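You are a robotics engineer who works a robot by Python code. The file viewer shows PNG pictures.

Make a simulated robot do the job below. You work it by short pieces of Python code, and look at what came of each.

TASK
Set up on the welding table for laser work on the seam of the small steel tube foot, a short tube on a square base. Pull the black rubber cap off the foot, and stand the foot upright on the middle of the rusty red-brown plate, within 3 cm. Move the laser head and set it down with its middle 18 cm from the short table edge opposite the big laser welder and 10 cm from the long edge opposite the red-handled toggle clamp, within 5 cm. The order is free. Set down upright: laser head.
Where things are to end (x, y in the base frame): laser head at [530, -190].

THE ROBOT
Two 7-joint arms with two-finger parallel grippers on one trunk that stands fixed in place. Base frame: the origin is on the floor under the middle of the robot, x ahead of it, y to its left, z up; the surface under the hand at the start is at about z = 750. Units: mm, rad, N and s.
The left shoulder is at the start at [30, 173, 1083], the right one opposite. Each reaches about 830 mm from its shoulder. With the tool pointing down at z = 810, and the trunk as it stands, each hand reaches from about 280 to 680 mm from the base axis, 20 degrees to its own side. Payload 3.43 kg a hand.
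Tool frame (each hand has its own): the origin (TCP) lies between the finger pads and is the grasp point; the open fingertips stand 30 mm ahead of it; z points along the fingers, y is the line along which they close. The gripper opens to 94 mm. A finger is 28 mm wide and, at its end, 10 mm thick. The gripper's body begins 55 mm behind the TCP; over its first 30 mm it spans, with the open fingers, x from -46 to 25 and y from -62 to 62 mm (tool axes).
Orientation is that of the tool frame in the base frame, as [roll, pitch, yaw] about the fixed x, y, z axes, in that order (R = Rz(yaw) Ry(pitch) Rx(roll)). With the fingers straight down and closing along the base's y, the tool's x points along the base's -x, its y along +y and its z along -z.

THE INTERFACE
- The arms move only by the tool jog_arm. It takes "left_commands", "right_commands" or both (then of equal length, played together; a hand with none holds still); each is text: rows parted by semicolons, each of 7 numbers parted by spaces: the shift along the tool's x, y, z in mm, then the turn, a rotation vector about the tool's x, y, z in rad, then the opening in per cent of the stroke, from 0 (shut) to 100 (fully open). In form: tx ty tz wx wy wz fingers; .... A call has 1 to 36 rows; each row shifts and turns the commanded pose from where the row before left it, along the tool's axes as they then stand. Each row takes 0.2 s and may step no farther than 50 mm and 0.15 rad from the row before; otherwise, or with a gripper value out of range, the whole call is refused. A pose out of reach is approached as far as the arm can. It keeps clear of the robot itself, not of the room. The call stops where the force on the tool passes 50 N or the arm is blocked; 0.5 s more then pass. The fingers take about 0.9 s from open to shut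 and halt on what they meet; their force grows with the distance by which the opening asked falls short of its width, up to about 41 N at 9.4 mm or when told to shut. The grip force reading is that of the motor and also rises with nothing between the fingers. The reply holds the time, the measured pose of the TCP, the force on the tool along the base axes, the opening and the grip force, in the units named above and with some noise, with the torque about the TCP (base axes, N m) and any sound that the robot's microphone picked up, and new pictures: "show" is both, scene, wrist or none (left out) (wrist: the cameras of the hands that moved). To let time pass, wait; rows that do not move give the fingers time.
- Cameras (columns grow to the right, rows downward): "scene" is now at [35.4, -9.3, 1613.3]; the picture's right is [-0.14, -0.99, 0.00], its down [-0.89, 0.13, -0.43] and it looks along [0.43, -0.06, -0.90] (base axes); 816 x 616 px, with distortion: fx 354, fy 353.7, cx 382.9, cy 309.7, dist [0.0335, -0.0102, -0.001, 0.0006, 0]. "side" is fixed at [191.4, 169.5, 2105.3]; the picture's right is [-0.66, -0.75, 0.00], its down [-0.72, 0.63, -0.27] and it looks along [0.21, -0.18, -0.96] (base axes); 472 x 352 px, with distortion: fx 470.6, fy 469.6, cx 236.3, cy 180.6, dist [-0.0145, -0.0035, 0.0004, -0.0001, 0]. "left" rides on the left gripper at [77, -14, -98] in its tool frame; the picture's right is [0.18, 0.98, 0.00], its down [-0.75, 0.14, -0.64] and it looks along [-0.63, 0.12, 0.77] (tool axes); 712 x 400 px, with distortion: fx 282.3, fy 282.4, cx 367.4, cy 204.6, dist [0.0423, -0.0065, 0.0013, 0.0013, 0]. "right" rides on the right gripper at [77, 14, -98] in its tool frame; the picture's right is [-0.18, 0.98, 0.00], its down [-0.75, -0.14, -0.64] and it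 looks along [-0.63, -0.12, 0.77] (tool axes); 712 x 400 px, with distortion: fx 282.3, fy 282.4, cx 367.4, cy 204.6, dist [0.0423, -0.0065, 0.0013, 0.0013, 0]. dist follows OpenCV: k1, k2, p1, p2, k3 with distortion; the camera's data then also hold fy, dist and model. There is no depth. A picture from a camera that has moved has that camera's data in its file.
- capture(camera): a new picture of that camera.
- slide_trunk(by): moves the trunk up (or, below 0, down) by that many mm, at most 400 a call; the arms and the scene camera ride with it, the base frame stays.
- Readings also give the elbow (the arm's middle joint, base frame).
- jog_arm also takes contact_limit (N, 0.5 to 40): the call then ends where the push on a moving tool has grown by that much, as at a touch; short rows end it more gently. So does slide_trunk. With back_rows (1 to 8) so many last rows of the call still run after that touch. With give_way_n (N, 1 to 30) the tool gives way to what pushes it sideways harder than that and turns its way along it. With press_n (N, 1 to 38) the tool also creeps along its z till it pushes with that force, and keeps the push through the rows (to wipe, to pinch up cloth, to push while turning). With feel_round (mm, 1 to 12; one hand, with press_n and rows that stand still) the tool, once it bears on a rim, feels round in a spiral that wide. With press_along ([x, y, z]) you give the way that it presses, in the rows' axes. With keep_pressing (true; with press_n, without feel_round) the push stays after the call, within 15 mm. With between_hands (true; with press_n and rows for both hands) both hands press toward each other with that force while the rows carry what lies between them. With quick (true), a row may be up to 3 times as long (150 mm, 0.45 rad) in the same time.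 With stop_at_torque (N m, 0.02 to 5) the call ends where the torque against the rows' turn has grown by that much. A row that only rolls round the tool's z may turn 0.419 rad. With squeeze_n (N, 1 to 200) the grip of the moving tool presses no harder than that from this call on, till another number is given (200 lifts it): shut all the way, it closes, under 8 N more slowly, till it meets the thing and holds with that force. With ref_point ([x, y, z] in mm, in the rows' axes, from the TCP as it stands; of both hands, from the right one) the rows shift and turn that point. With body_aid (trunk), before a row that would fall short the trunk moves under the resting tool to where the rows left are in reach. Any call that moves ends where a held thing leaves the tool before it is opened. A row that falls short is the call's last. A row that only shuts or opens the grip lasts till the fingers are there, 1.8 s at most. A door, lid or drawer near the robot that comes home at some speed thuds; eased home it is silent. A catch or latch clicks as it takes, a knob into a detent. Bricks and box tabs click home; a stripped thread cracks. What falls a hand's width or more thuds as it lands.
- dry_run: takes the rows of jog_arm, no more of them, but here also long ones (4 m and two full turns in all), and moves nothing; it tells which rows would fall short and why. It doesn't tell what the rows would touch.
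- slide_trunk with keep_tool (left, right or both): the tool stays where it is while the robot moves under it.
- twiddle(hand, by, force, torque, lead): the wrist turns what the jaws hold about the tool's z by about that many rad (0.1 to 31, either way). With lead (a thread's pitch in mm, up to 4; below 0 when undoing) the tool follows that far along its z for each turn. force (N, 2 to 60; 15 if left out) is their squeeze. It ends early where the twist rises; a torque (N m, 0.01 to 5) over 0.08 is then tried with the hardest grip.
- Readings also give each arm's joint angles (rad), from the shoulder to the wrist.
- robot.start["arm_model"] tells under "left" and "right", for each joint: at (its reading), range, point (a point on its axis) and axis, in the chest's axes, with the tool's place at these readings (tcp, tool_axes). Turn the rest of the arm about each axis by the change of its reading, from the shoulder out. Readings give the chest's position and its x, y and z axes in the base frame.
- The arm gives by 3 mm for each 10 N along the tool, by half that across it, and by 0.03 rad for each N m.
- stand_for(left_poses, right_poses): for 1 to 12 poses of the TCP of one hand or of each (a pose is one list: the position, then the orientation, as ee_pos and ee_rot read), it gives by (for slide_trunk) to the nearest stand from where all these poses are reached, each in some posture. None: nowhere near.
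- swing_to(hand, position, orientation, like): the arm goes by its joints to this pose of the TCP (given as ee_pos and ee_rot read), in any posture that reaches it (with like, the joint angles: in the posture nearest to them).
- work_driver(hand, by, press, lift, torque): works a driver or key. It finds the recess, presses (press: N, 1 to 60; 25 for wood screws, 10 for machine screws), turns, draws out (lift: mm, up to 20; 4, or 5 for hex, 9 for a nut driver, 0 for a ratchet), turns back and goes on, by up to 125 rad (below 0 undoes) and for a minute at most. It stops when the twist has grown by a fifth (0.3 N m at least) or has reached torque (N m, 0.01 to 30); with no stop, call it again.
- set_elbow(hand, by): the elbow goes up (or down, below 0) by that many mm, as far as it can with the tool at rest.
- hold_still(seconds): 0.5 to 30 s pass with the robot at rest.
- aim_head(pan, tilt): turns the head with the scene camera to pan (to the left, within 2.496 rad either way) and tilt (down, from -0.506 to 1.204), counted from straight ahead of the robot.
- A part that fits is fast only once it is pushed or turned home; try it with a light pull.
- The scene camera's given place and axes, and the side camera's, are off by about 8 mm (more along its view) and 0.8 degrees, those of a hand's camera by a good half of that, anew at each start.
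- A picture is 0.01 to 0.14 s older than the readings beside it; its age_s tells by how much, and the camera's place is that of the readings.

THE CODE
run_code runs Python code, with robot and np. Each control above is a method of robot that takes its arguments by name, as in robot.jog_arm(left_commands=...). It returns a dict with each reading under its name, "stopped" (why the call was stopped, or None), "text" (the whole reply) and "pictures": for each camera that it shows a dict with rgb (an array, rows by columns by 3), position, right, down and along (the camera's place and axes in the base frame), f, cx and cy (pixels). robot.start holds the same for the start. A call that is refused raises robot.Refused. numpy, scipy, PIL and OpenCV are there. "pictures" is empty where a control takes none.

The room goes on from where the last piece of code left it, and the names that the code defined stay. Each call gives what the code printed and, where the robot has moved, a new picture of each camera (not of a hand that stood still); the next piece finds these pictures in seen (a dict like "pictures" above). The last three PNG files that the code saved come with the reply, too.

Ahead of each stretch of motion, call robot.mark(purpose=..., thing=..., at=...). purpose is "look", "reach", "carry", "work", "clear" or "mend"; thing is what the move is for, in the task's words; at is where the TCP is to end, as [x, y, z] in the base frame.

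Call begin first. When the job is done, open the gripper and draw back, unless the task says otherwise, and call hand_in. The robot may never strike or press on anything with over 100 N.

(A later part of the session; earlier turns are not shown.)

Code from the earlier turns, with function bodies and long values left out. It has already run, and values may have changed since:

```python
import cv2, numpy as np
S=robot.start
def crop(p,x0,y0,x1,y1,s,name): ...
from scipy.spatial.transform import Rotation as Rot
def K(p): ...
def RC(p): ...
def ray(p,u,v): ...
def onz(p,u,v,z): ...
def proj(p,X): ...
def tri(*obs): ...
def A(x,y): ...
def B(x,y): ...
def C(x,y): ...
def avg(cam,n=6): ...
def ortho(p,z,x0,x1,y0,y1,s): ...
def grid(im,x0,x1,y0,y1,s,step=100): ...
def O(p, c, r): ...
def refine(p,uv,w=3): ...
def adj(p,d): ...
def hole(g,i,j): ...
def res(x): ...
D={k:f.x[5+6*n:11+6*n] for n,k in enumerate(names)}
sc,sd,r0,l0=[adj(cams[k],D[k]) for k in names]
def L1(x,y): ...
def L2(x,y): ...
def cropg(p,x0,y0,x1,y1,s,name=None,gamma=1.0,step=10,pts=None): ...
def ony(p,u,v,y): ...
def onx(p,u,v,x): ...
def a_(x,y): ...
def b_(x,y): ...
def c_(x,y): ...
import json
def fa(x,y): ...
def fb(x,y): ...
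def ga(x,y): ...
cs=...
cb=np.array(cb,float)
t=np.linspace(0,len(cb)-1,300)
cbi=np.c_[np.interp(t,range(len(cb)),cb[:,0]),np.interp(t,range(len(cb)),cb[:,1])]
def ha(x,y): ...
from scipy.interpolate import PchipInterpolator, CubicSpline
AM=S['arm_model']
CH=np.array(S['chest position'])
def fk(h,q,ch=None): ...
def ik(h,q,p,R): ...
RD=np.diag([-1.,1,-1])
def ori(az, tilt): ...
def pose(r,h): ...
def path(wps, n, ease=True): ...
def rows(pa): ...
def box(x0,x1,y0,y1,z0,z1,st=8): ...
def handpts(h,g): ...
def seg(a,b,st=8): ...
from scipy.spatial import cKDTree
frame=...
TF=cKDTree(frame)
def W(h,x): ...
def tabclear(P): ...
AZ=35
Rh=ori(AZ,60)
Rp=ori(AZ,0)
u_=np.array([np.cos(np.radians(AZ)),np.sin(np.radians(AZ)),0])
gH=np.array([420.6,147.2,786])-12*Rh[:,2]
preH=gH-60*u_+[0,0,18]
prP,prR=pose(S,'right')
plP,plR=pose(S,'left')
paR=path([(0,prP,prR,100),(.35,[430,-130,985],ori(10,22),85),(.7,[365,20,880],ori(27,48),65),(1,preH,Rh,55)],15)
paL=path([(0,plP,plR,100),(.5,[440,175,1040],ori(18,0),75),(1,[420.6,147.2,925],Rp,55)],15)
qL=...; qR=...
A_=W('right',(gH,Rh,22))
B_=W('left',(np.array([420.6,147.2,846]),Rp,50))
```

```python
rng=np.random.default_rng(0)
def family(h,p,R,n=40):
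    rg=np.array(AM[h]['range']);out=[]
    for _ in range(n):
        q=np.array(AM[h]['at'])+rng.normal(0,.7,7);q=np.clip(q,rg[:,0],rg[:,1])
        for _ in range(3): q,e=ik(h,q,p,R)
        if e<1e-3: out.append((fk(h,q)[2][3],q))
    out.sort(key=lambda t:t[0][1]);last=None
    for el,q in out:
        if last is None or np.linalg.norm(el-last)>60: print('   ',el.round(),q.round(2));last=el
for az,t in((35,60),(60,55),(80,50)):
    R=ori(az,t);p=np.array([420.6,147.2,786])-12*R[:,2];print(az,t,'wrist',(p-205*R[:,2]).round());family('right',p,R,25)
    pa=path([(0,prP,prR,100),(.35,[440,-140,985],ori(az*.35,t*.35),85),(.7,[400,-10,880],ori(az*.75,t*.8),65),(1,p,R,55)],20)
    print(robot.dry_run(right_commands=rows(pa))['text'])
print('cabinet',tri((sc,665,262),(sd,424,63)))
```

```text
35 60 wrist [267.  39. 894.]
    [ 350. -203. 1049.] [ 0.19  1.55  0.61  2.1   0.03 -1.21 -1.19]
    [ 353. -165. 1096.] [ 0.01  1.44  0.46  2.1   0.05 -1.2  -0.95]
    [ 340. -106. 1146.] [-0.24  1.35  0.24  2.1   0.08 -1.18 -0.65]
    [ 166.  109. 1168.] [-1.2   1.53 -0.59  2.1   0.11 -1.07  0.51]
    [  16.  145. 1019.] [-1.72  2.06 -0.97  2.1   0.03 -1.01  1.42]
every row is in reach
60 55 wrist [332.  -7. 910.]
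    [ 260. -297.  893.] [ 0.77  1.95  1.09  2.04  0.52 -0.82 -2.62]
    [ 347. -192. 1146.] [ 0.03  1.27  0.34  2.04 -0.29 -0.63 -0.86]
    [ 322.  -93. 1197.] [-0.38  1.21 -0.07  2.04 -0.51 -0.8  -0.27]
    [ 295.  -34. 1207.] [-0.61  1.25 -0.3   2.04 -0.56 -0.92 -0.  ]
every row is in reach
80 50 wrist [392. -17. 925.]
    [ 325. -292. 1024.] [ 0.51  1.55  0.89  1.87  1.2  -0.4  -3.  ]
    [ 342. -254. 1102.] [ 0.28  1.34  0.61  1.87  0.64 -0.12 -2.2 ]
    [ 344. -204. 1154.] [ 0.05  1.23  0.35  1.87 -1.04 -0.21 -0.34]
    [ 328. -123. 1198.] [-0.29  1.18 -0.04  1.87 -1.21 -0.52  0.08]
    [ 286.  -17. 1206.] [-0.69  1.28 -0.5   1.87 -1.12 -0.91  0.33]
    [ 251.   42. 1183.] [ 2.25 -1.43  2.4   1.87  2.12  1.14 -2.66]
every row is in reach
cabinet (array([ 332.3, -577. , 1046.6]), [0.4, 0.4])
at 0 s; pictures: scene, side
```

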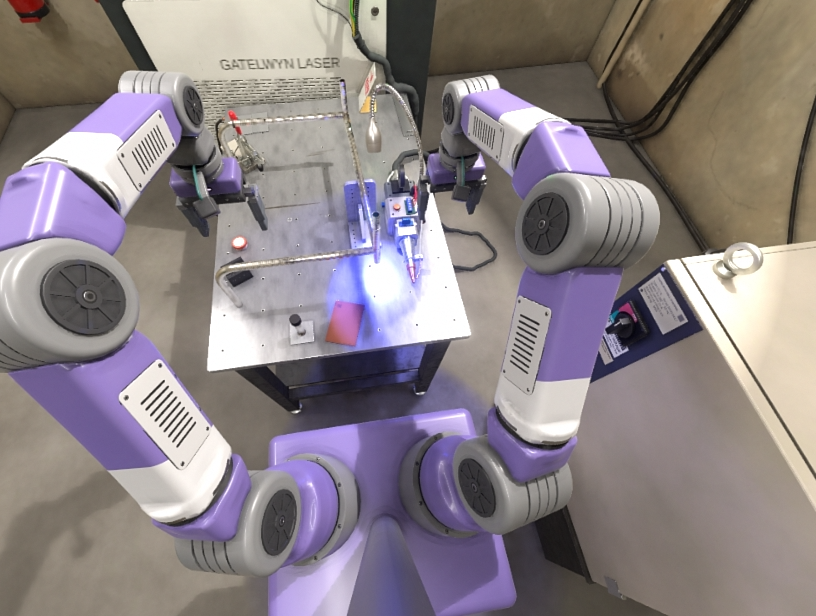

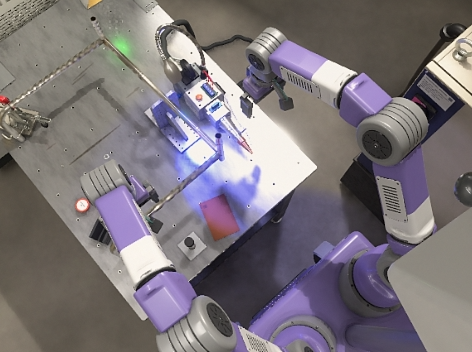

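```python
def handpts(h,g):
    w=g*.47;cy=12 if h=='right' else -12
    return np.vstack([box(-14,14,w,w+10,0,30),box(-14,14,-w-10,-w,0,30),box(-14,14,w,w+18,-55,0),box(-14,14,-w-18,-w,-55,0),
      box(-46,25,-62,62,-85,-55),box(-46,30,-50,50,-110,-85),box(-38,38,-38,38,-170,-110,12),box(-45,45,-45,45,-245,-170,15),box(60,98,cy-18,cy+18,-125,-88)])
AZ=50
Rh=ori(AZ,57);Rp=ori(AZ,0)
u_=np.array([np.cos(np.radians(AZ)),np.sin(np.radians(AZ)),0])
gH=np.array([420.6,147.2,785])-12*Rh[:,2]
preH=gH-55*u_+[0,0,22]
paR=path([(0,prP,prR,100),(.33,[440,-130,995],ori(17,13),85),(.68,[392,10,900],ori(37,37),68),(1,preH,Rh,55)],16)
paL=path([(0,plP,plR,100),(.5,[440,175,1030],ori(25,0),75),(1,[420.6,147.2,915],Rp,55)],16)
qR=S['right_joint angles'];qL=S['left_joint angles']
for a,b in zip(paR,paL):
    qR,e1=ik('right',qR,a[0],a[1]);qL,e2=ik('left',qL,b[0],b[1])
    A_,B_=W('right',a),W('left',b)
    print(a[0].round(),round(TF.query(A_)[0].min()-10),round(tabclear(A_)),b[0].round(),round(TF.query(B_)[0].min()-10),'hands',round(cKDTree(A_).query(B_)[0].min()),qR.round(2),fk('right',qR)[2][3].round(),fk('left',qL)[2][3].round())
A_=W('right',(gH,Rh,22));B_=W('left',(np.array([420.6,147.2,846]),Rp,50));print('at grip',cKDTree(A_).query(B_)[0].min(),tabclear(A_),TF.query(B_)[0].min()-10)
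print(robot.dry_run(left_commands=rows(paL),right_commands=rows(paR))['text'])
```

```text
[ 536. -212. 1048.] 70 269 [ 504.  201. 1108.] 144 hands 282 [-0.13  0.62 -0.13  1.3  -0.29  1.24  0.11] [ 244. -235. 1318.] [ 208.  242. 1345.]
[ 523. -205. 1044.] 64 265 [ 498.  199. 1104.] 141 hands 277 [-0.14  0.58 -0.13  1.4  -0.3   1.18  0.12] [ 232. -237. 1328.] [ 204.  243. 1348.]
[ 508. -196. 1038.] 57 259 [ 490.  197. 1098.] 136 hands 267 [-0.16  0.52 -0.12  1.53 -0.32  1.09  0.12] [ 218. -239. 1338.] [ 198.  244. 1351.]
[ 490. -184. 1030.] 54 250 [ 481.  194. 1090.] 129 hands 252 [-0.18  0.46 -0.12  1.66 -0.35  0.99  0.13] [ 203. -241. 1349.] [ 192.  245. 1355.]
[ 471. -168. 1020.] 52 239 [ 472.  191. 1081.] 122 hands 231 [-0.2   0.41 -0.11  1.8  -0.38  0.88  0.15] [ 188. -242. 1357.] [ 186.  245. 1358.]
[ 453. -148. 1007.] 58 226 [ 462.  187. 1070.] 113 hands 204 [-0.23  0.37 -0.1   1.94 -0.43  0.74  0.17] [ 176. -242. 1364.] [ 181.  246. 1361.]
[ 438. -126.  992.] 68 211 [ 453.  183. 1058.] 104 hands 178 [-0.27  0.36 -0.11  2.06 -0.49  0.6   0.22] [ 170. -238. 1368.] [ 178.  245. 1363.]
[424. -97. 974.] 75 192 [ 446.  179. 1044.] 94 hands 152 [-0.35  0.37 -0.14  2.18 -0.6   0.42  0.31] [ 170. -229. 1370.] [ 176.  244. 1364.]
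[411. -63. 952.] 70 170 [ 440.  175. 1030.] 84 hands 130 [-0.52  0.42 -0.28  2.29 -0.78  0.17  0.5 ] [ 176. -200. 1371.] [ 178.  242. 1363.]
[401. -28. 929.] 72 147 [ 435.  171. 1015.] 73 hands 107 [-0.9   0.61 -0.67  2.37 -0.89 -0.2   0.68] [ 174. -119. 1369.] [ 181.  240. 1362.]
[394.   2. 906.] 82 125 [431. 166. 998.] 65 hands 91 [-1.06  0.82 -0.81  2.41 -0.74 -0.51  0.61] [ 174.  -47. 1345.] [ 186.  236. 1360.]
[389.  26. 886.] 93 105 [427. 162. 982.] 58 hands 88 [-1.09  0.96 -0.8   2.43 -0.6  -0.72  0.53] [ 180.   -7. 1318.] [ 191.  232. 1358.]
[385.  47. 867.] 97 87 [425. 158. 965.] 56 hands 91 [-1.09  1.09 -0.76  2.42 -0.5  -0.89  0.47] [ 188.   21. 1290.] [ 198.  228. 1355.]
[382.  65. 850.] 100 71 [423. 155. 950.] 56 hands 88 [-1.08  1.19 -0.72  2.4  -0.42 -1.03  0.43] [ 196.   40. 1263.] [ 206.  223. 1351.]
[380.  79. 835.] 104 57 [421. 152. 936.] 53 hands 82 [-1.06  1.27 -0.68  2.37 -0.37 -1.14  0.39] [ 204.   52. 1238.] [ 213.  218. 1346.]
[379.  90. 823.] 108 45 [421. 149. 924.] 52 hands 76 [-1.04  1.34 -0.65  2.33 -0.33 -1.23  0.36] [ 210.   60. 1218.] [ 220.  213. 1342.]
[379.  97. 814.] 111 36 [421. 147. 915.] 44 hands 72 [-1.02  1.38 -0.62  2.3  -0.31 -1.28  0.35] [ 215.   64. 1203.] [ 226.  210. 1339.]
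at grip 6.2732616955190235 14.455109418493521 17.49310367488757
every row is in reach
at 0 s; pictures: scene, side
```

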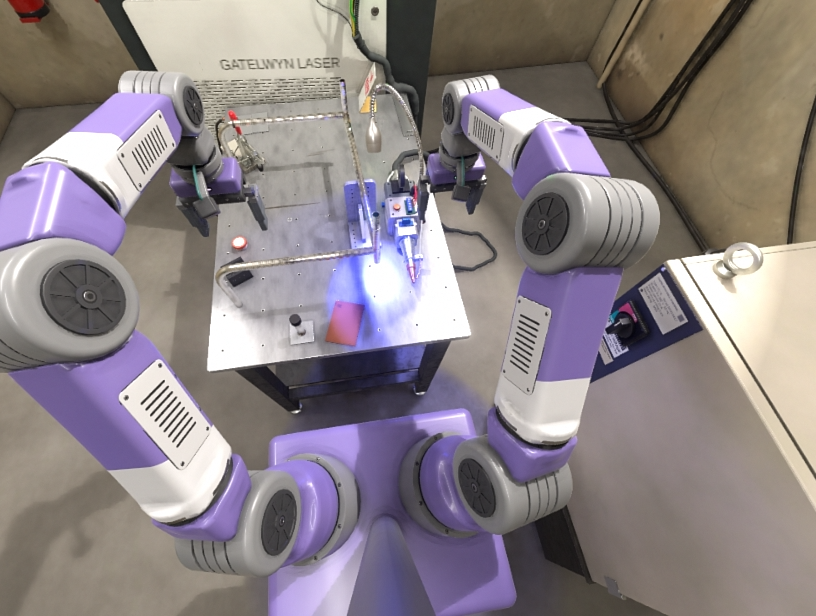

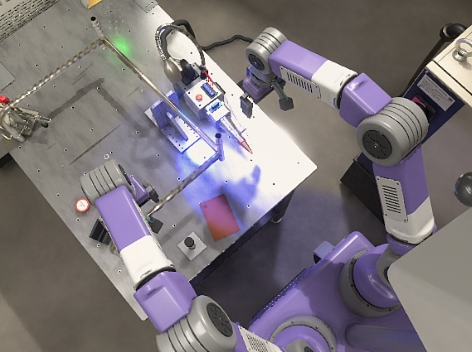

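```python
def show(r):
    for k in r:
        if k not in('pictures','text','chest axes'): print(k,r[k])
CMD={}
robot.mark(purpose='reach',thing='steel tube foot and its black rubber cap',at=[float(v) for v in gH.round()])
r=robot.jog_arm(left_commands=rows(paL),right_commands=rows(paR))
CMD['left']=paL[-1];CMD['right']=paR[-1]
print(r['text'])
```

```text
time_s: 4.2
left_ee_pos: [419.2, 146.7, 914.4]
left_ee_rot: [3.139, -0.002, -2.271]
left_wrist_force: [-0.3, 1.0, -0.3]
left_moment: [0.01, -0.02, 0.01]
left_width: 52.4
left_grip_force: 0.0
left_joint angles: [-0.318, 0.574, -0.274, 2.011, -0.342, 0.635, 1.236]
left_elbow: [226.4, 208.7, 1335.4]
right_ee_pos: [379.4, 96.9, 813.2]
right_ee_rot: [-3.141, 0.996, -2.271]
right_wrist_force: [1.2, -0.2, -0.1]
right_moment: [0.0, 0.05, 0.0]
right_width: 55.6
right_grip_force: 0.1
right_joint angles: [-0.937, 1.333, -0.55, 2.302, -0.311, -1.253, 0.241]
right_elbow: [236.5, 44.7, 1213.2]
left joints allow a turn about the tool's z of: [4.887, -2.443]
right joints allow a turn about the tool's z of: [5.411, -0.698]
trunk travel left (down, up): [-200.0, 210.0]
chest position: [-1.2, 0.7, 1083.3]
chest axes: [[1.0, 0.0, 0.0], [0.0, 1.0, 0.0], [0.0, 0.0, 1.0]]
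head pan, tilt: [-0.141, 1.122]
at 4 s; pictures: scene, right, left, side
```

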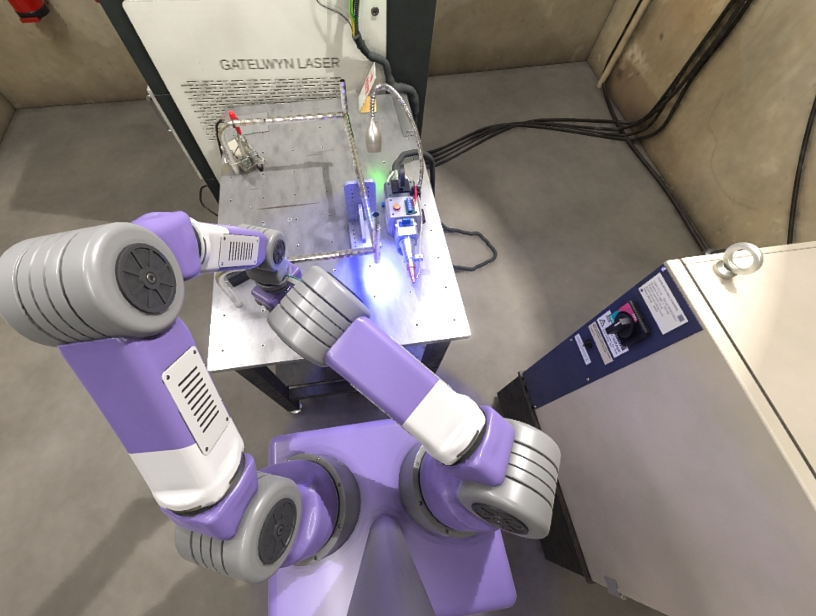

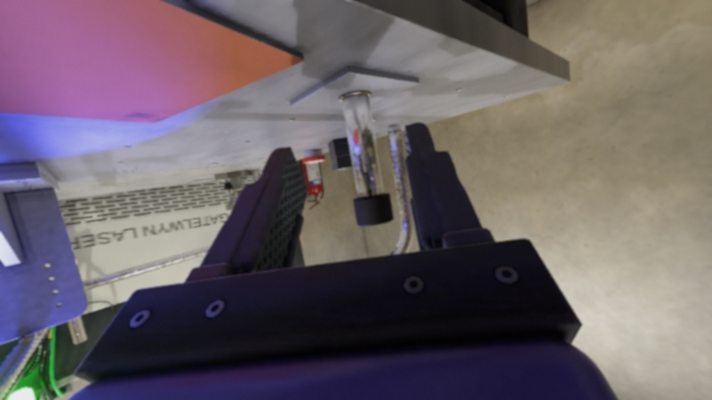

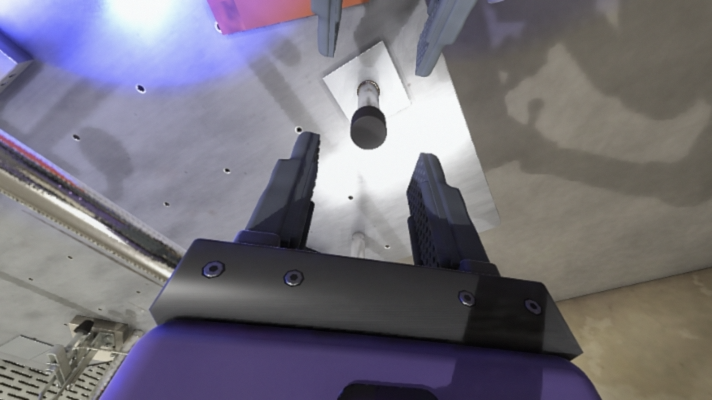

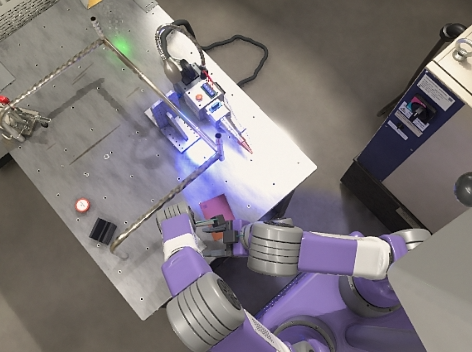

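```python
def cap_(c,n=4): return adj(avg(c,n),D[c])
r1,l1=cap_('right'),cap_('left')
sc1,sd1=cap_('scene'),cap_('side')
cropg(r1,280,55,450,240,6,'a.png',.8,pts=[[420.6,147.2,z] for z in(753,785,819,834)])
cropg(l1,300,20,450,170,7,'b.png',.8,pts=[[420.6,147.2,z] for z in(753,785,819,834)])
cropg(sc1,360,130,450,295,7,'c.png',1.3)
```

```text
at 4 s; pictures: a.png, b.png, c.png
```

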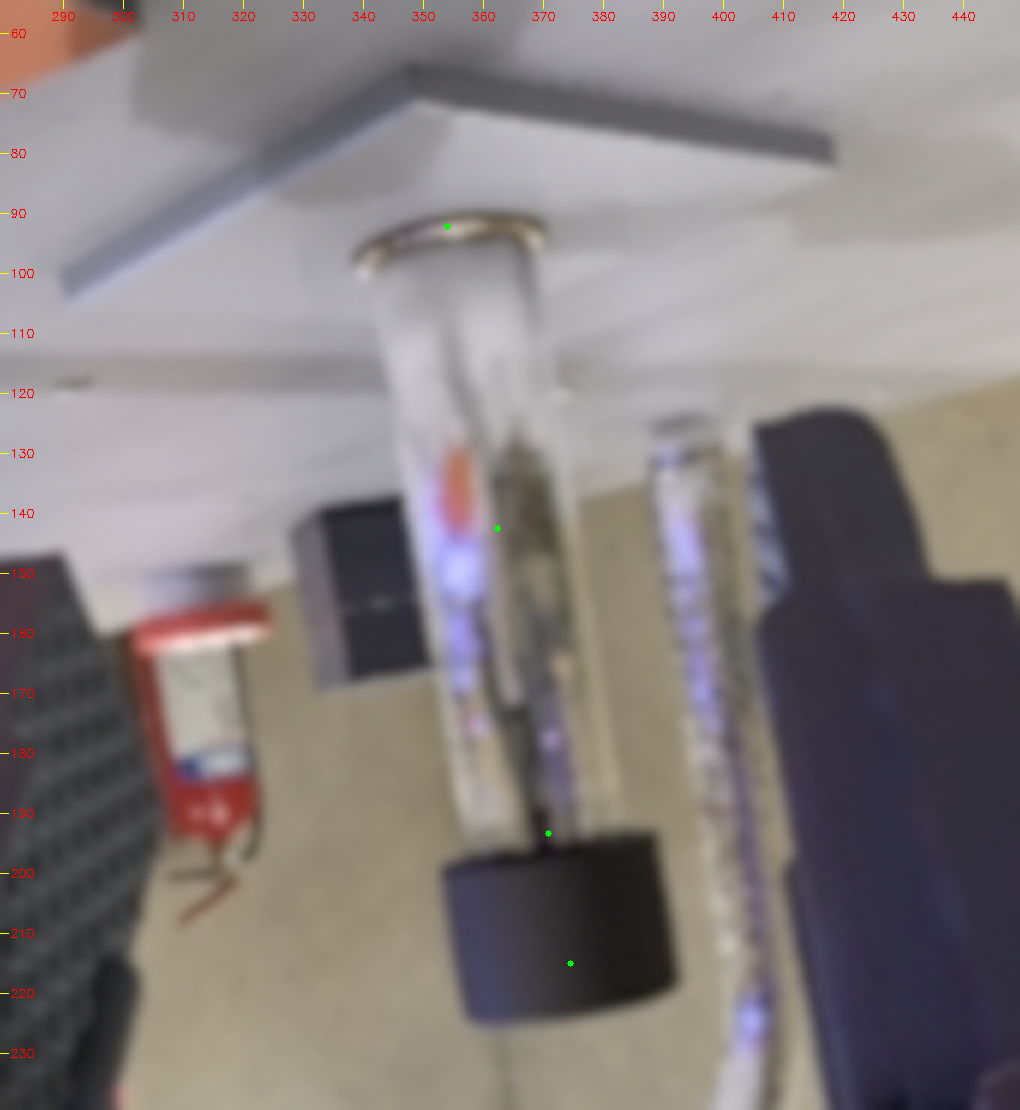

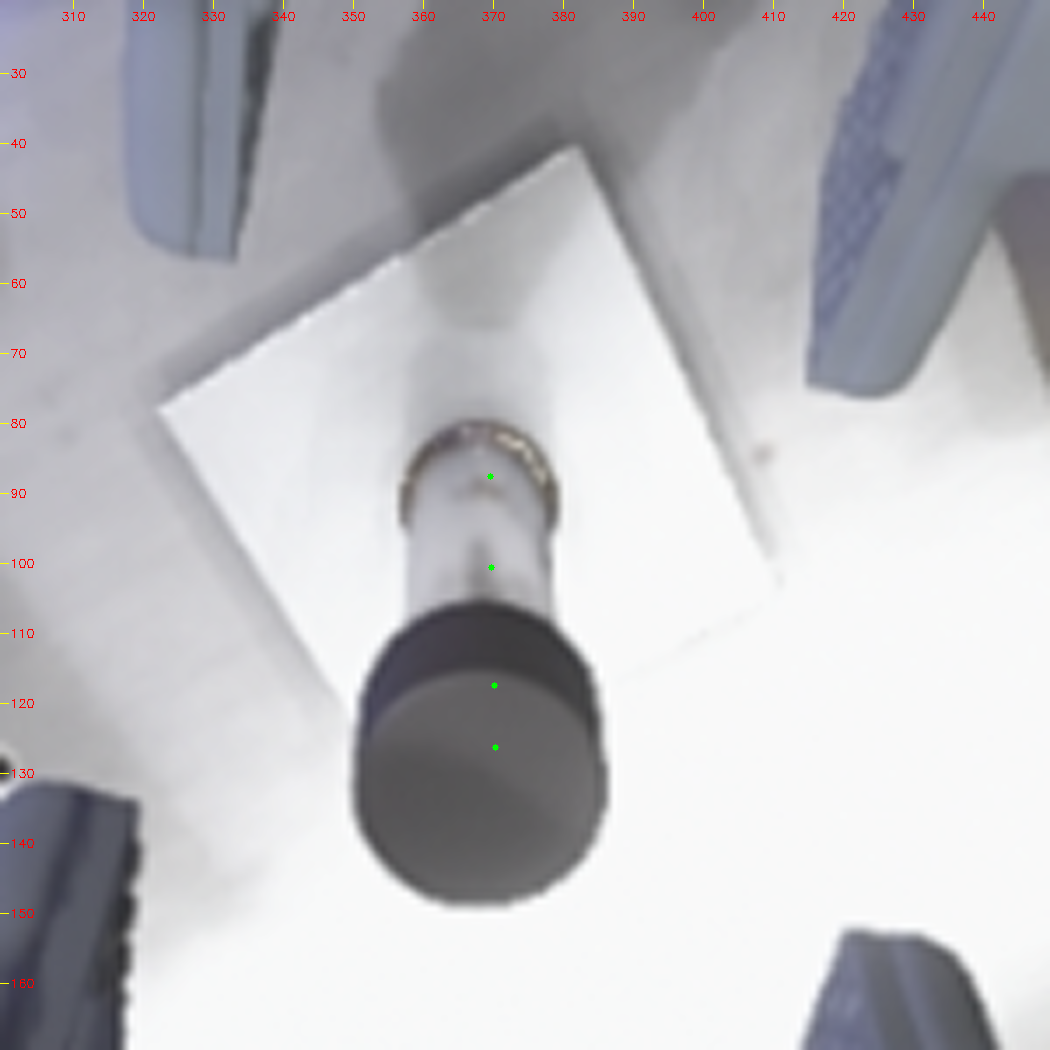

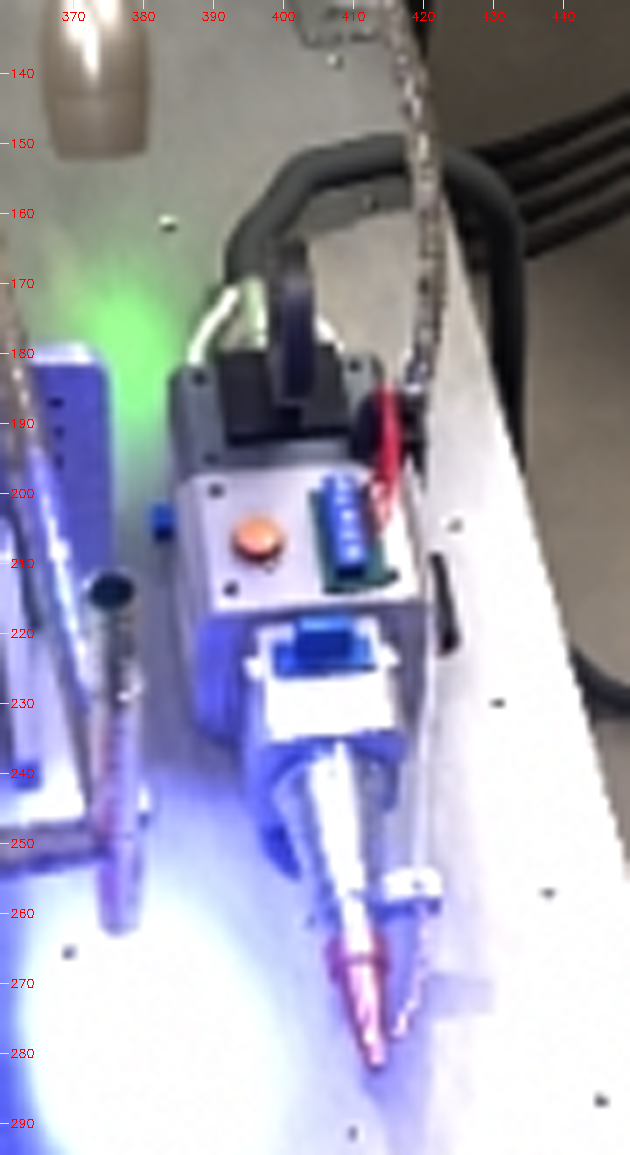

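```python
def ra(x,y): return (r1,280+x/6-.5,55+y/6-.5)
def lb(x,y): return (l1,300+x/7-.5,20+y/7-.5)
print('cap top',tri(ra(574,1003),lb(481,788)))
print('tube base',tri(ra(450,250),lb(479,497)))
print('corner',tri(ra(415,100),lb(578,146)),tri(ra(67,303),lb(158,410)))
def onplane(p,u,v,P,n):
    o,d=ray(p,u,v);return (o+d*((P-o)@n)/(d@n)).round(1)
for a in[(443,866),(655,830),(468,1020),(680,985),(370,290),(535,265)]: print(onplane(*ra(*a),np.array([421.5,147.5,0]),u_))
FX=np.array([421.6,147.6])
gH=np.r_[FX,785]-12*Rh[:,2]
gP=np.r_[FX,847.]
paR2=path([(0,CMD['right'][0],Rh,55),(.6,gH-18*u_+[0,0,5],Rh,52),(1,gH,Rh,50)],6)
qR=r['right_joint angles'];qL=r['left_joint angles']
for a in paR2: qR,_=ik('right',qR,a[0],a[1])
qL,_=ik('left',qL,gP,Rp)
pr,pl=fk('right',qR)[2],fk('left',qL)[2]
print(pr[3],pl[3],pl[5])
print(cKDTree(np.vstack([seg(pr[1],pr[3]),seg(pr[3],pr[5])])).query(np.vstack([seg(pl[1],pl[3]),seg(pl[3],pl[5])]))[0].min())
paL2=path([(0,CMD['left'][0],Rp,55),(1,gP,Rp,50)],6)
print(robot.dry_run(left_commands=rows(paL2),right_commands=rows(paR2))['text'])
```

```text
cap top (array([422.6, 148.3, 838.9]), [0.2, 0.2])
tube base (array([422.6, 148.4, 754.8]), [0.3, 0.3])
corner (array([393.8, 119.8, 752.7]), [0.1, 0.1]) (array([453.6, 119.6, 752.9]), [0.0, 0.0])
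[430.8 139.7 820.9]
[412.1 155.4 820.6]
[431.  139.6 838.9]
[412.1 155.4 838.4]
[428.5 141.6 757.6]
[414.6 153.3 758.5]
[ 236.81361277   51.40780305 1191.76801151] [ 265.95034673  195.83227307 1303.59218098] [ 421.6155238   147.60895002 1052.00000007]
150.99606096025687
every row is in reach
at 4 s; pictures: scene, side
```

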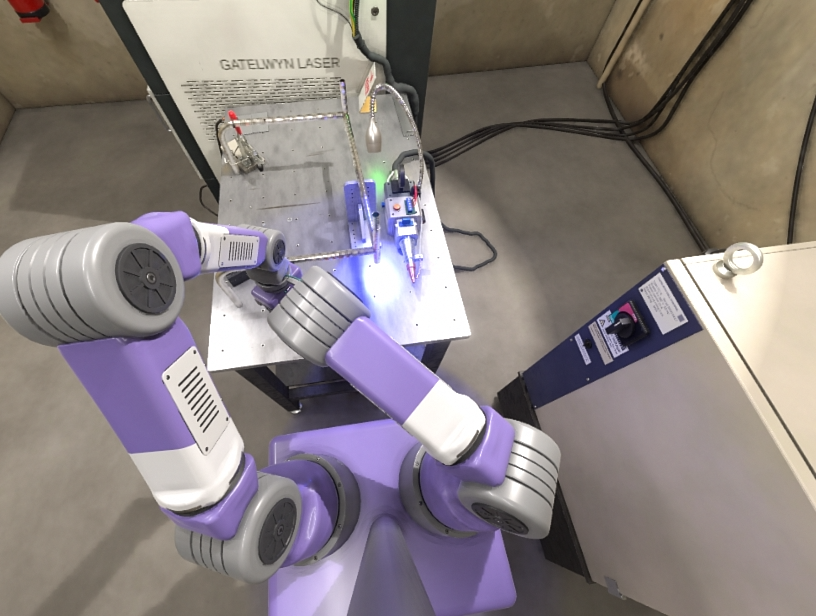

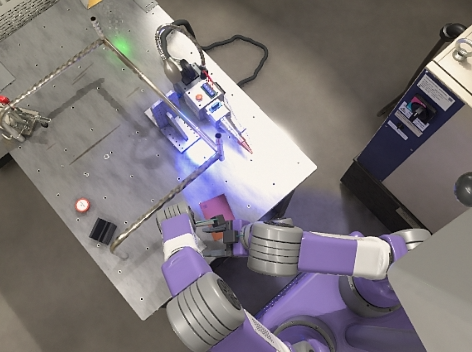

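```python
FX=np.array([422.,148.])
gH=np.r_[FX,785.5]-12*Rh[:,2]
gP=np.r_[FX,848.5]+[.8,.3,0]
paR2=path([(0,CMD['right'][0],Rh,55),(.6,gH-18*u_+[0,0,5],Rh,50),(1,gH,Rh,42)],6)
paL2=path([(0,CMD['left'][0],Rp,55),(1,gP,Rp,48)],7)
paR2=paR2+[(gH,Rh,42),(gH,Rh,0)]
paL2=paL2+[(gP,Rp,48)]
robot.mark(purpose='reach',thing='steel tube foot and its black rubber cap',at=[float(v) for v in gH.round()])
r=robot.jog_arm(left_commands=rows(paL2),right_commands=rows(paR2))
CMD['left']=paL2[-1];CMD['right']=paR2[-1]
print(r['text'])
```

```text
time_s: 7.0
left_ee_pos: [421.6, 149.7, 847.5]
left_ee_rot: [-3.141, -0.001, -2.27]
left_wrist_force: [0.0, 0.0, -0.5]
left_moment: [0.01, -0.02, -0.03]
left_width: 45.0
left_grip_force: 0.0
left_joint angles: [-0.269, 0.738, -0.291, 2.007, -0.351, 0.459, 1.239]
left_elbow: [267.4, 193.7, 1305.3]
right_ee_pos: [413.6, 139.6, 791.9]
right_ee_rot: [3.139, 0.997, -2.272]
right_wrist_force: [0.5, -0.7, 0.0]
right_moment: [0.04, 0.02, -0.01]
right_width: 20.4
right_grip_force: 41.7
right_joint angles: [-0.93, 1.396, -0.52, 2.084, -0.29, -1.1, 0.283]
right_elbow: [236.8, 52.1, 1193.5]
left joints allow a turn about the tool's z of: [4.887, -1.571]
right joints allow a turn about the tool's z of: [5.411, -0.349]
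trunk travel left (down, up): [-200.0, 210.0]
chest position: [-1.2, 0.7, 1083.3]
chest axes: [[1.0, 0.0, 0.0], [0.0, 1.0, 0.0], [0.0, 0.0, 1.0]]
head pan, tilt: [-0.141, 1.122]
at 7 s; pictures: scene, right, left, side
```

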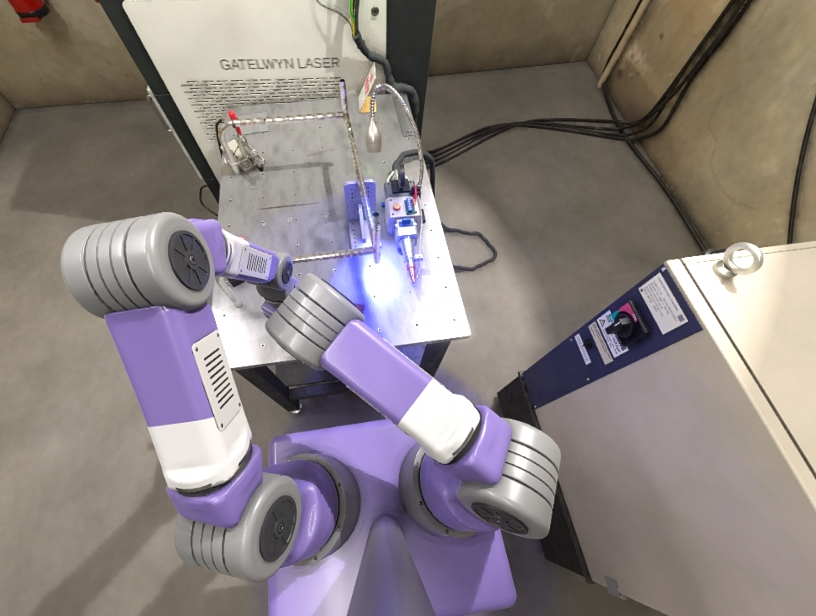

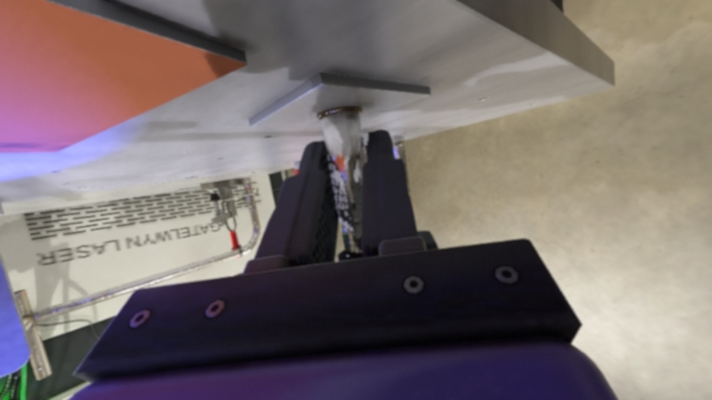

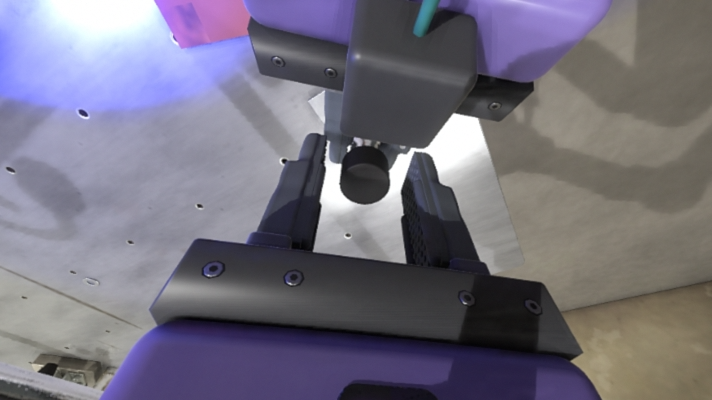

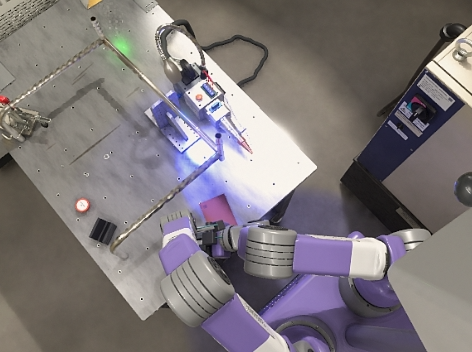

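```python
l2=adj(seen['left'],D['left'])
print('cap top now',onz(l2,365,183,838.8))
robot.mark(purpose='work',thing='black rubber cap',at=[422,148,888])
pa=[CMD['left'],(gP,Rp,0)]
r=robot.jog_arm(left_commands=rows(pa));print(r['stopped'],r['left_width'],r['left_wrist_force'],r['right_wrist_force'])
if 19<r['left_width']<30:
    pa=[(gP+[0,0,z],Rp,0) for z in(0,3,7,11,15,19,24,29,35,40)]
    r=robot.jog_arm(left_commands=rows(pa));CMD['left']=pa[-1]
print(r['text'])
```

```text
cap top now [422.71552207 146.41798484 838.8       ]
None 24.6 [0.5, -0.3, -0.2] [-0.2, 0.8, 0.4]
time_s: 10.1
left_ee_pos: [421.8, 147.6, 887.4]
left_ee_rot: [-3.14, -0.004, -2.268]
left_wrist_force: [0.6, 0.6, -0.7]
left_moment: [0.0, -0.03, 0.02]
left_width: 24.5
left_grip_force: 41.0
left_joint angles: [-0.304, 0.637, -0.288, 2.011, -0.337, 0.562, 1.23]
left_elbow: [241.1, 205.6, 1326.7]
right_ee_pos: [413.6, 139.6, 792.0]
right_ee_rot: [3.139, 0.998, -2.271]
right_wrist_force: [0.3, -0.7, 0.8]
right_moment: [0.04, 0.02, 0.04]
right_width: 19.9
right_grip_force: 41.2
right_joint angles: [-0.93, 1.396, -0.518, 2.084, -0.29, -1.101, 0.283]
right_elbow: [236.8, 52.1, 1193.5]
left joints allow a turn about the tool's z of: [4.887, -2.443]
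trunk travel left (down, up): [-200.0, 210.0]
chest position: [-1.2, 0.7, 1083.3]
chest axes: [[1.0, 0.0, 0.0], [0.0, 1.0, 0.0], [0.0, 0.0, 1.0]]
head pan, tilt: [-0.141, 1.122]
heard: pop
at 10 s; pictures: scene, left, side
```

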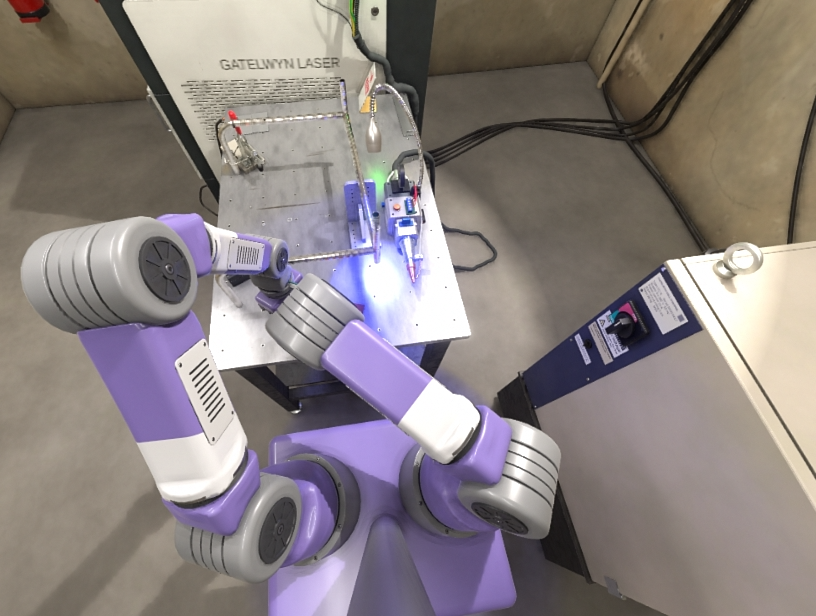

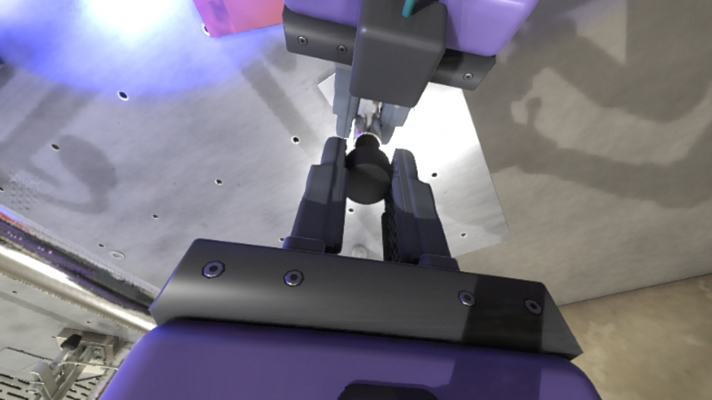

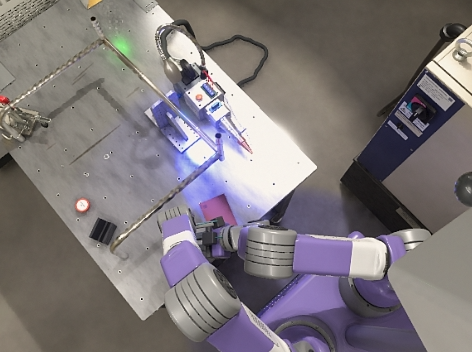

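```python
r2,l2=cap_('right'),cap_('left')
cropg(r2,180,20,450,160,4,'a.png',.8)
cropg(l2,310,70,440,220,7,'b.png',.6)
cropg(r1,130,0,330,140,5,'c.png',.8)
```

```text
at 10 s; pictures: a.png, b.png, c.png
```

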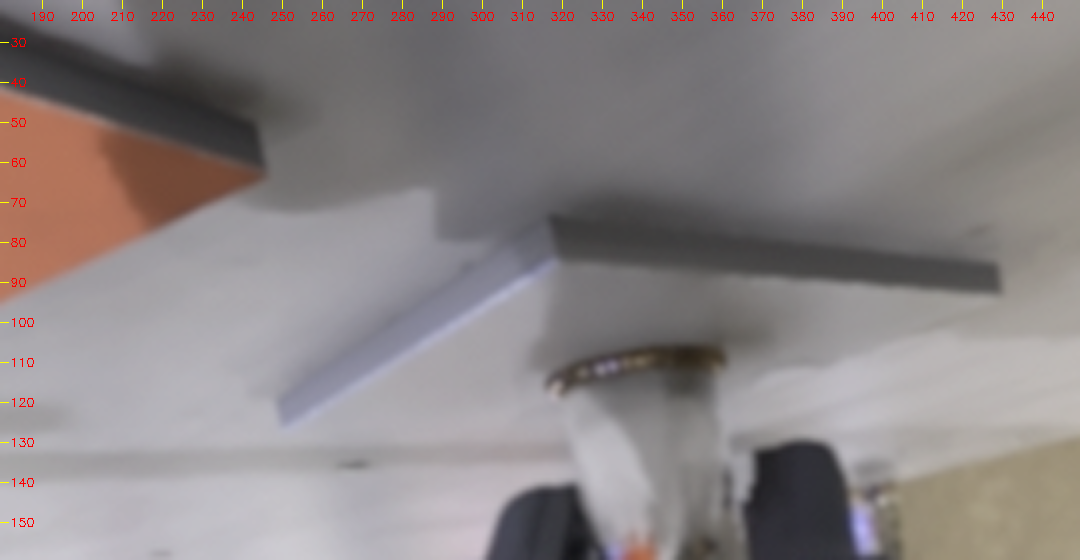

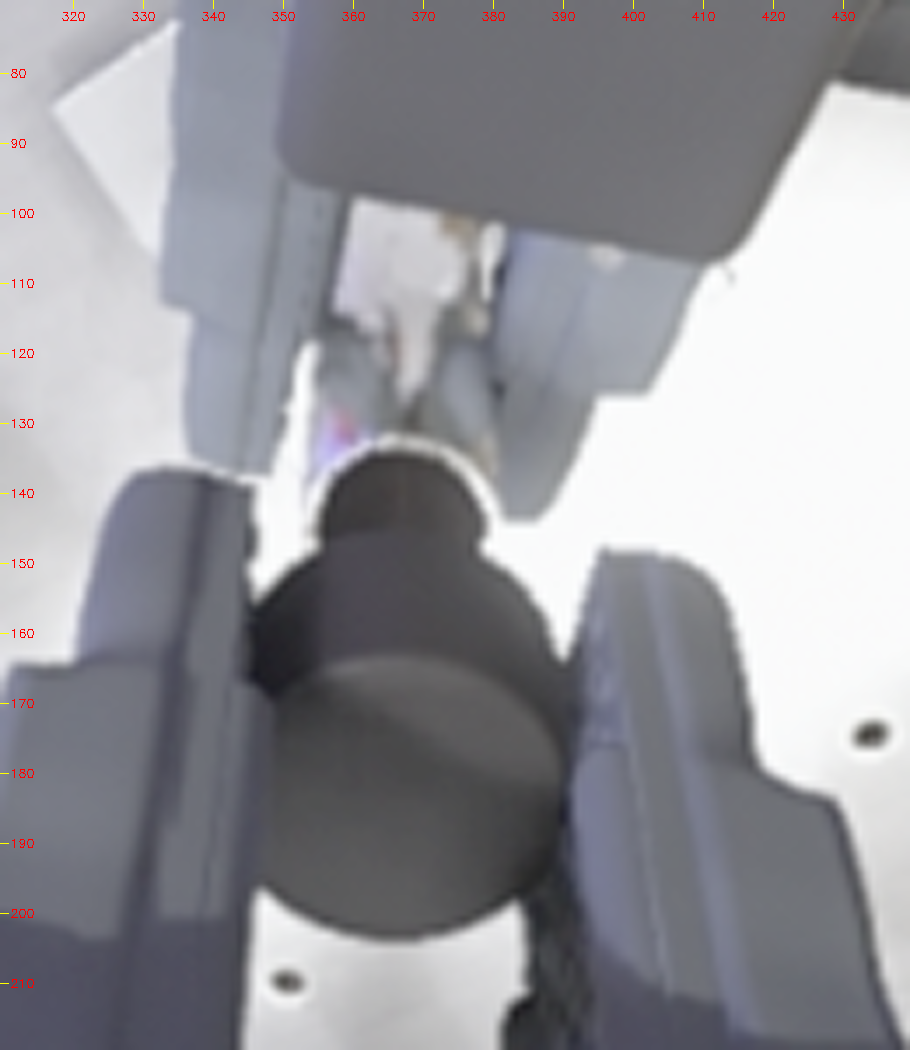

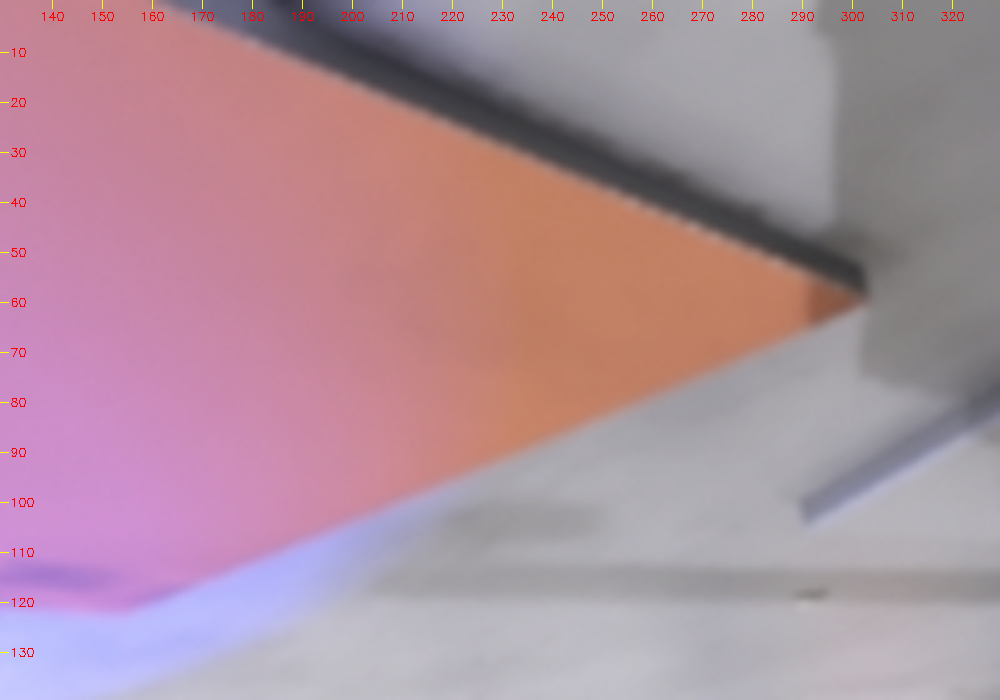

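```python
def r2a(x,y): return (r2,180+x/4-.5,20+y/4-.5)
def r1c(x,y): return (r1,130+x/5-.5,y/5-.5)
pc=tri(r2a(266,175),r1c(869,298),A(542,1125),B(862,963));print('plate corner',pc)
print('plate top/bottom',onplane(*r2a(266,175),pc[0],u_),onplane(*r2a(258,125),pc[0],u_))
for a,b,P in[((559,258),(552,215),[393,119,753]),((284,427),(277,400),[453,119,753]),((1001,293),(998,265),[393,179,753])]:
    print(onplane(*r2a(*a),np.array(P),u_),onplane(*r2a(*b),np.array(P),u_))
pcs=np.array([onz(*A(*a),753) for a in[(585,963),(697,980),(660,1143),(542,1125)]]+[onz(*B(*a),753) for a in[(797,817),(895,775),(958,920),(862,963)]]);print(pcs.round(),pcs.mean(0))
PL=pcs.mean(0)[:2]+[1,.5]
dH=np.r_[PL-FX,0]
paR3=path([(0,gH,Rh,0),(.22,gH+.05*dH+[0,0,17],Rh,0),(.5,gH+.5*dH+[0,0,24],Rh,0),(.78,gH+.96*dH+[0,0,19],Rh,0),(1,gH+dH+[0,0,9],Rh,0)],10)
Rc=ori(25,0);pc_=np.array([422,245,785.])
paL3=path([(0,CMD['left'][0],Rp,0),(.35,[422,205,885],ori(40,0),0),(.7,[422,242,835],ori(28,0),0),(1,pc_,Rc,0)],10)
for a,b in zip(paR3,paL3):
    A_,B_=W('right',(a[0],a[1],21)),W('left',(b[0],b[1],26))
    print(a[0].round(),round(TF.query(A_)[0].min()-10),round(tabclear(A_)),b[0].round(),round(TF.query(B_)[0].min()-10),'hands',round(cKDTree(A_).query(B_)[0].min()))
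print(robot.dry_run(left_commands=rows(paL3),right_commands=rows(paR3))['text'])
```

```text
plate corner (array([386.1,  88. , 754.4]), [0.8, 0.2, 0.3, 0.6])
plate top/bottom [385.4  88.6 754.5] [385.3  88.7 751.9]
[396.2 116.3 753.1] [396.1 116.4 749.9]
[455.2 117.2 753.4] [455.3 117.1 750.2]
[394.7 177.6 752.7] [394.6 177.6 749.6]
[[500.  51. 753.]
 [476. -23. 753.]
 [364.  15. 753.]
 [387.  88. 753.]
 [500.  53. 753.]
 [476. -22. 753.]
 [364.  15. 753.]
 [387.  87. 753.]] [431.51598805  32.91751039 753.        ]
[416. 140. 792.] 89 15 [423. 148. 888.] 22 hands 18
[416. 140. 798.] 85 21 [423. 160. 888.] 23 hands 26
[416. 137. 805.] 81 28 [422. 175. 888.] 22 hands 39
[416. 132. 810.] 78 33 [422. 192. 887.] 22 hands 43
[418. 111. 814.] 75 37 [422. 208. 884.] 22 hands 56
[421.  83. 816.] 72 39 [422. 225. 870.] 19 hands 81
[423.  55. 815.] 71 31 [422. 239. 848.] 21 hands 101
[425.  33. 812.] 71 29 [422. 243. 828.] 24 hands 121
[426.  28. 809.] 68 25 [422. 244. 810.] 28 hands 126
[426.  26. 804.] 67 21 [422. 245. 796.] 33 hands 125
[426.  26. 801.] 67 18 [422. 245. 785.] 38 hands 123
every row is in reach
at 10 s; pictures: scene, side
```

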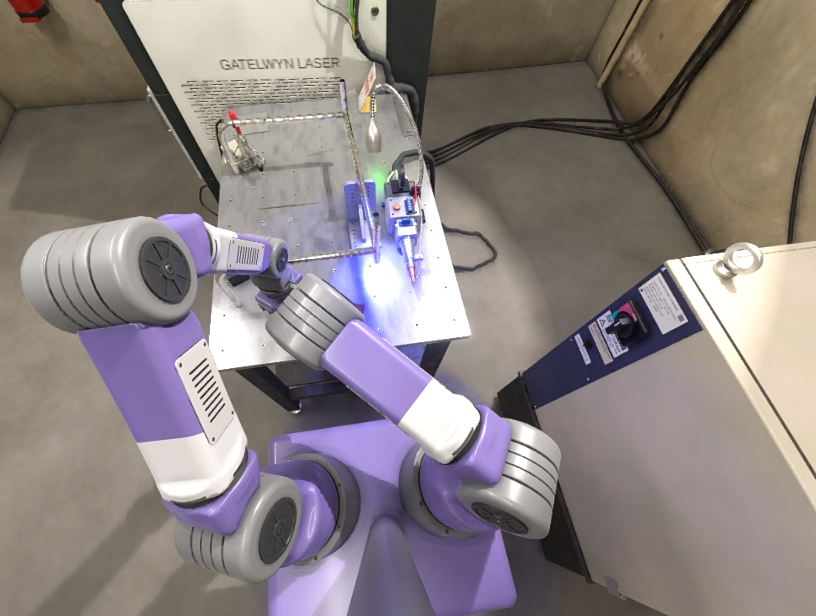

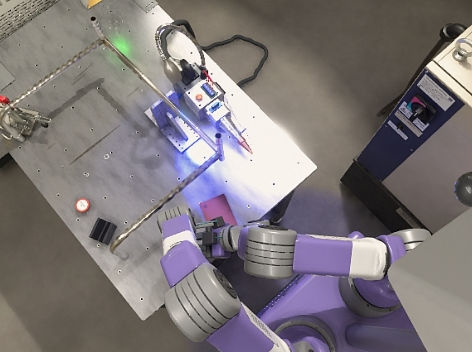

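```python
robot.mark(purpose='carry',thing='steel tube foot to the red-brown plate, black rubber cap aside',at=[float(v) for v in (gH+dH+[0,0,3]).round()])
r=robot.jog_arm(left_commands=rows(paL3),right_commands=rows(paR3))
CMD['left']=paL3[-1];CMD['right']=paR3[-1]
print(r['stopped'],r['left_ee_pos'],r['right_ee_pos'],r['left_wrist_force'],r['right_wrist_force'])
if r['stopped'] is None:
    a=[(gH+dH+[0,0,z],Rh,0) for z in(9,6,4,2.5)]
    b=[(pc_+[0,0,z],Rc,0) for z in(0,-1.5,-2.7,-3.5)]
    r=robot.jog_arm(left_commands=rows(b),right_commands=rows(a),contact_limit=4)
    CMD['left']=b[-1];CMD['right']=a[-1]
print(r['text'])
```

```text
None [420.4, 244.1, 784.3] [425.1, 26.1, 799.7] [0.8, 0.8, -1.0] [0.8, -0.5, -1.0]
time_s: 13.5
left_ee_pos: [421.1, 243.9, 780.3]
left_ee_rot: [3.139, 0.006, -2.702]
left_wrist_force: [0.6, -0.2, 0.0]
left_moment: [-0.04, -0.01, 0.01]
left_width: 24.5
left_grip_force: 41.2
left_joint angles: [0.051, 0.834, -0.248, 1.941, -0.503, 0.34, 0.7]
left_elbow: [290.3, 263.1, 1256.3]
right_ee_pos: [426.6, 25.7, 794.9]
right_ee_rot: [3.14, 0.996, -2.272]
right_wrist_force: [-1.2, 0.2, 0.4]
right_moment: [0.06, 0.01, -0.02]
right_width: 19.8
right_grip_force: 40.5
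right_joint angles: [-0.712, 1.365, -0.674, 2.208, -0.548, -1.325, 0.246]
right_elbow: [288.1, -4.6, 1186.8]
left joints allow a turn about the tool's z of: [4.189, -3.491]
right joints allow a turn about the tool's z of: [5.76, -2.094]
trunk travel left (down, up): [-200.0, 210.0]
chest position: [-0.6, -0.1, 1083.6]
chest axes: [[1.0, 0.0, 0.0001], [0.0, 1.0, 0.0001], [-0.0001, -0.0001, 1.0]]
head pan, tilt: [-0.141, 1.122]
at 14 s; pictures: scene, right, left, side
```

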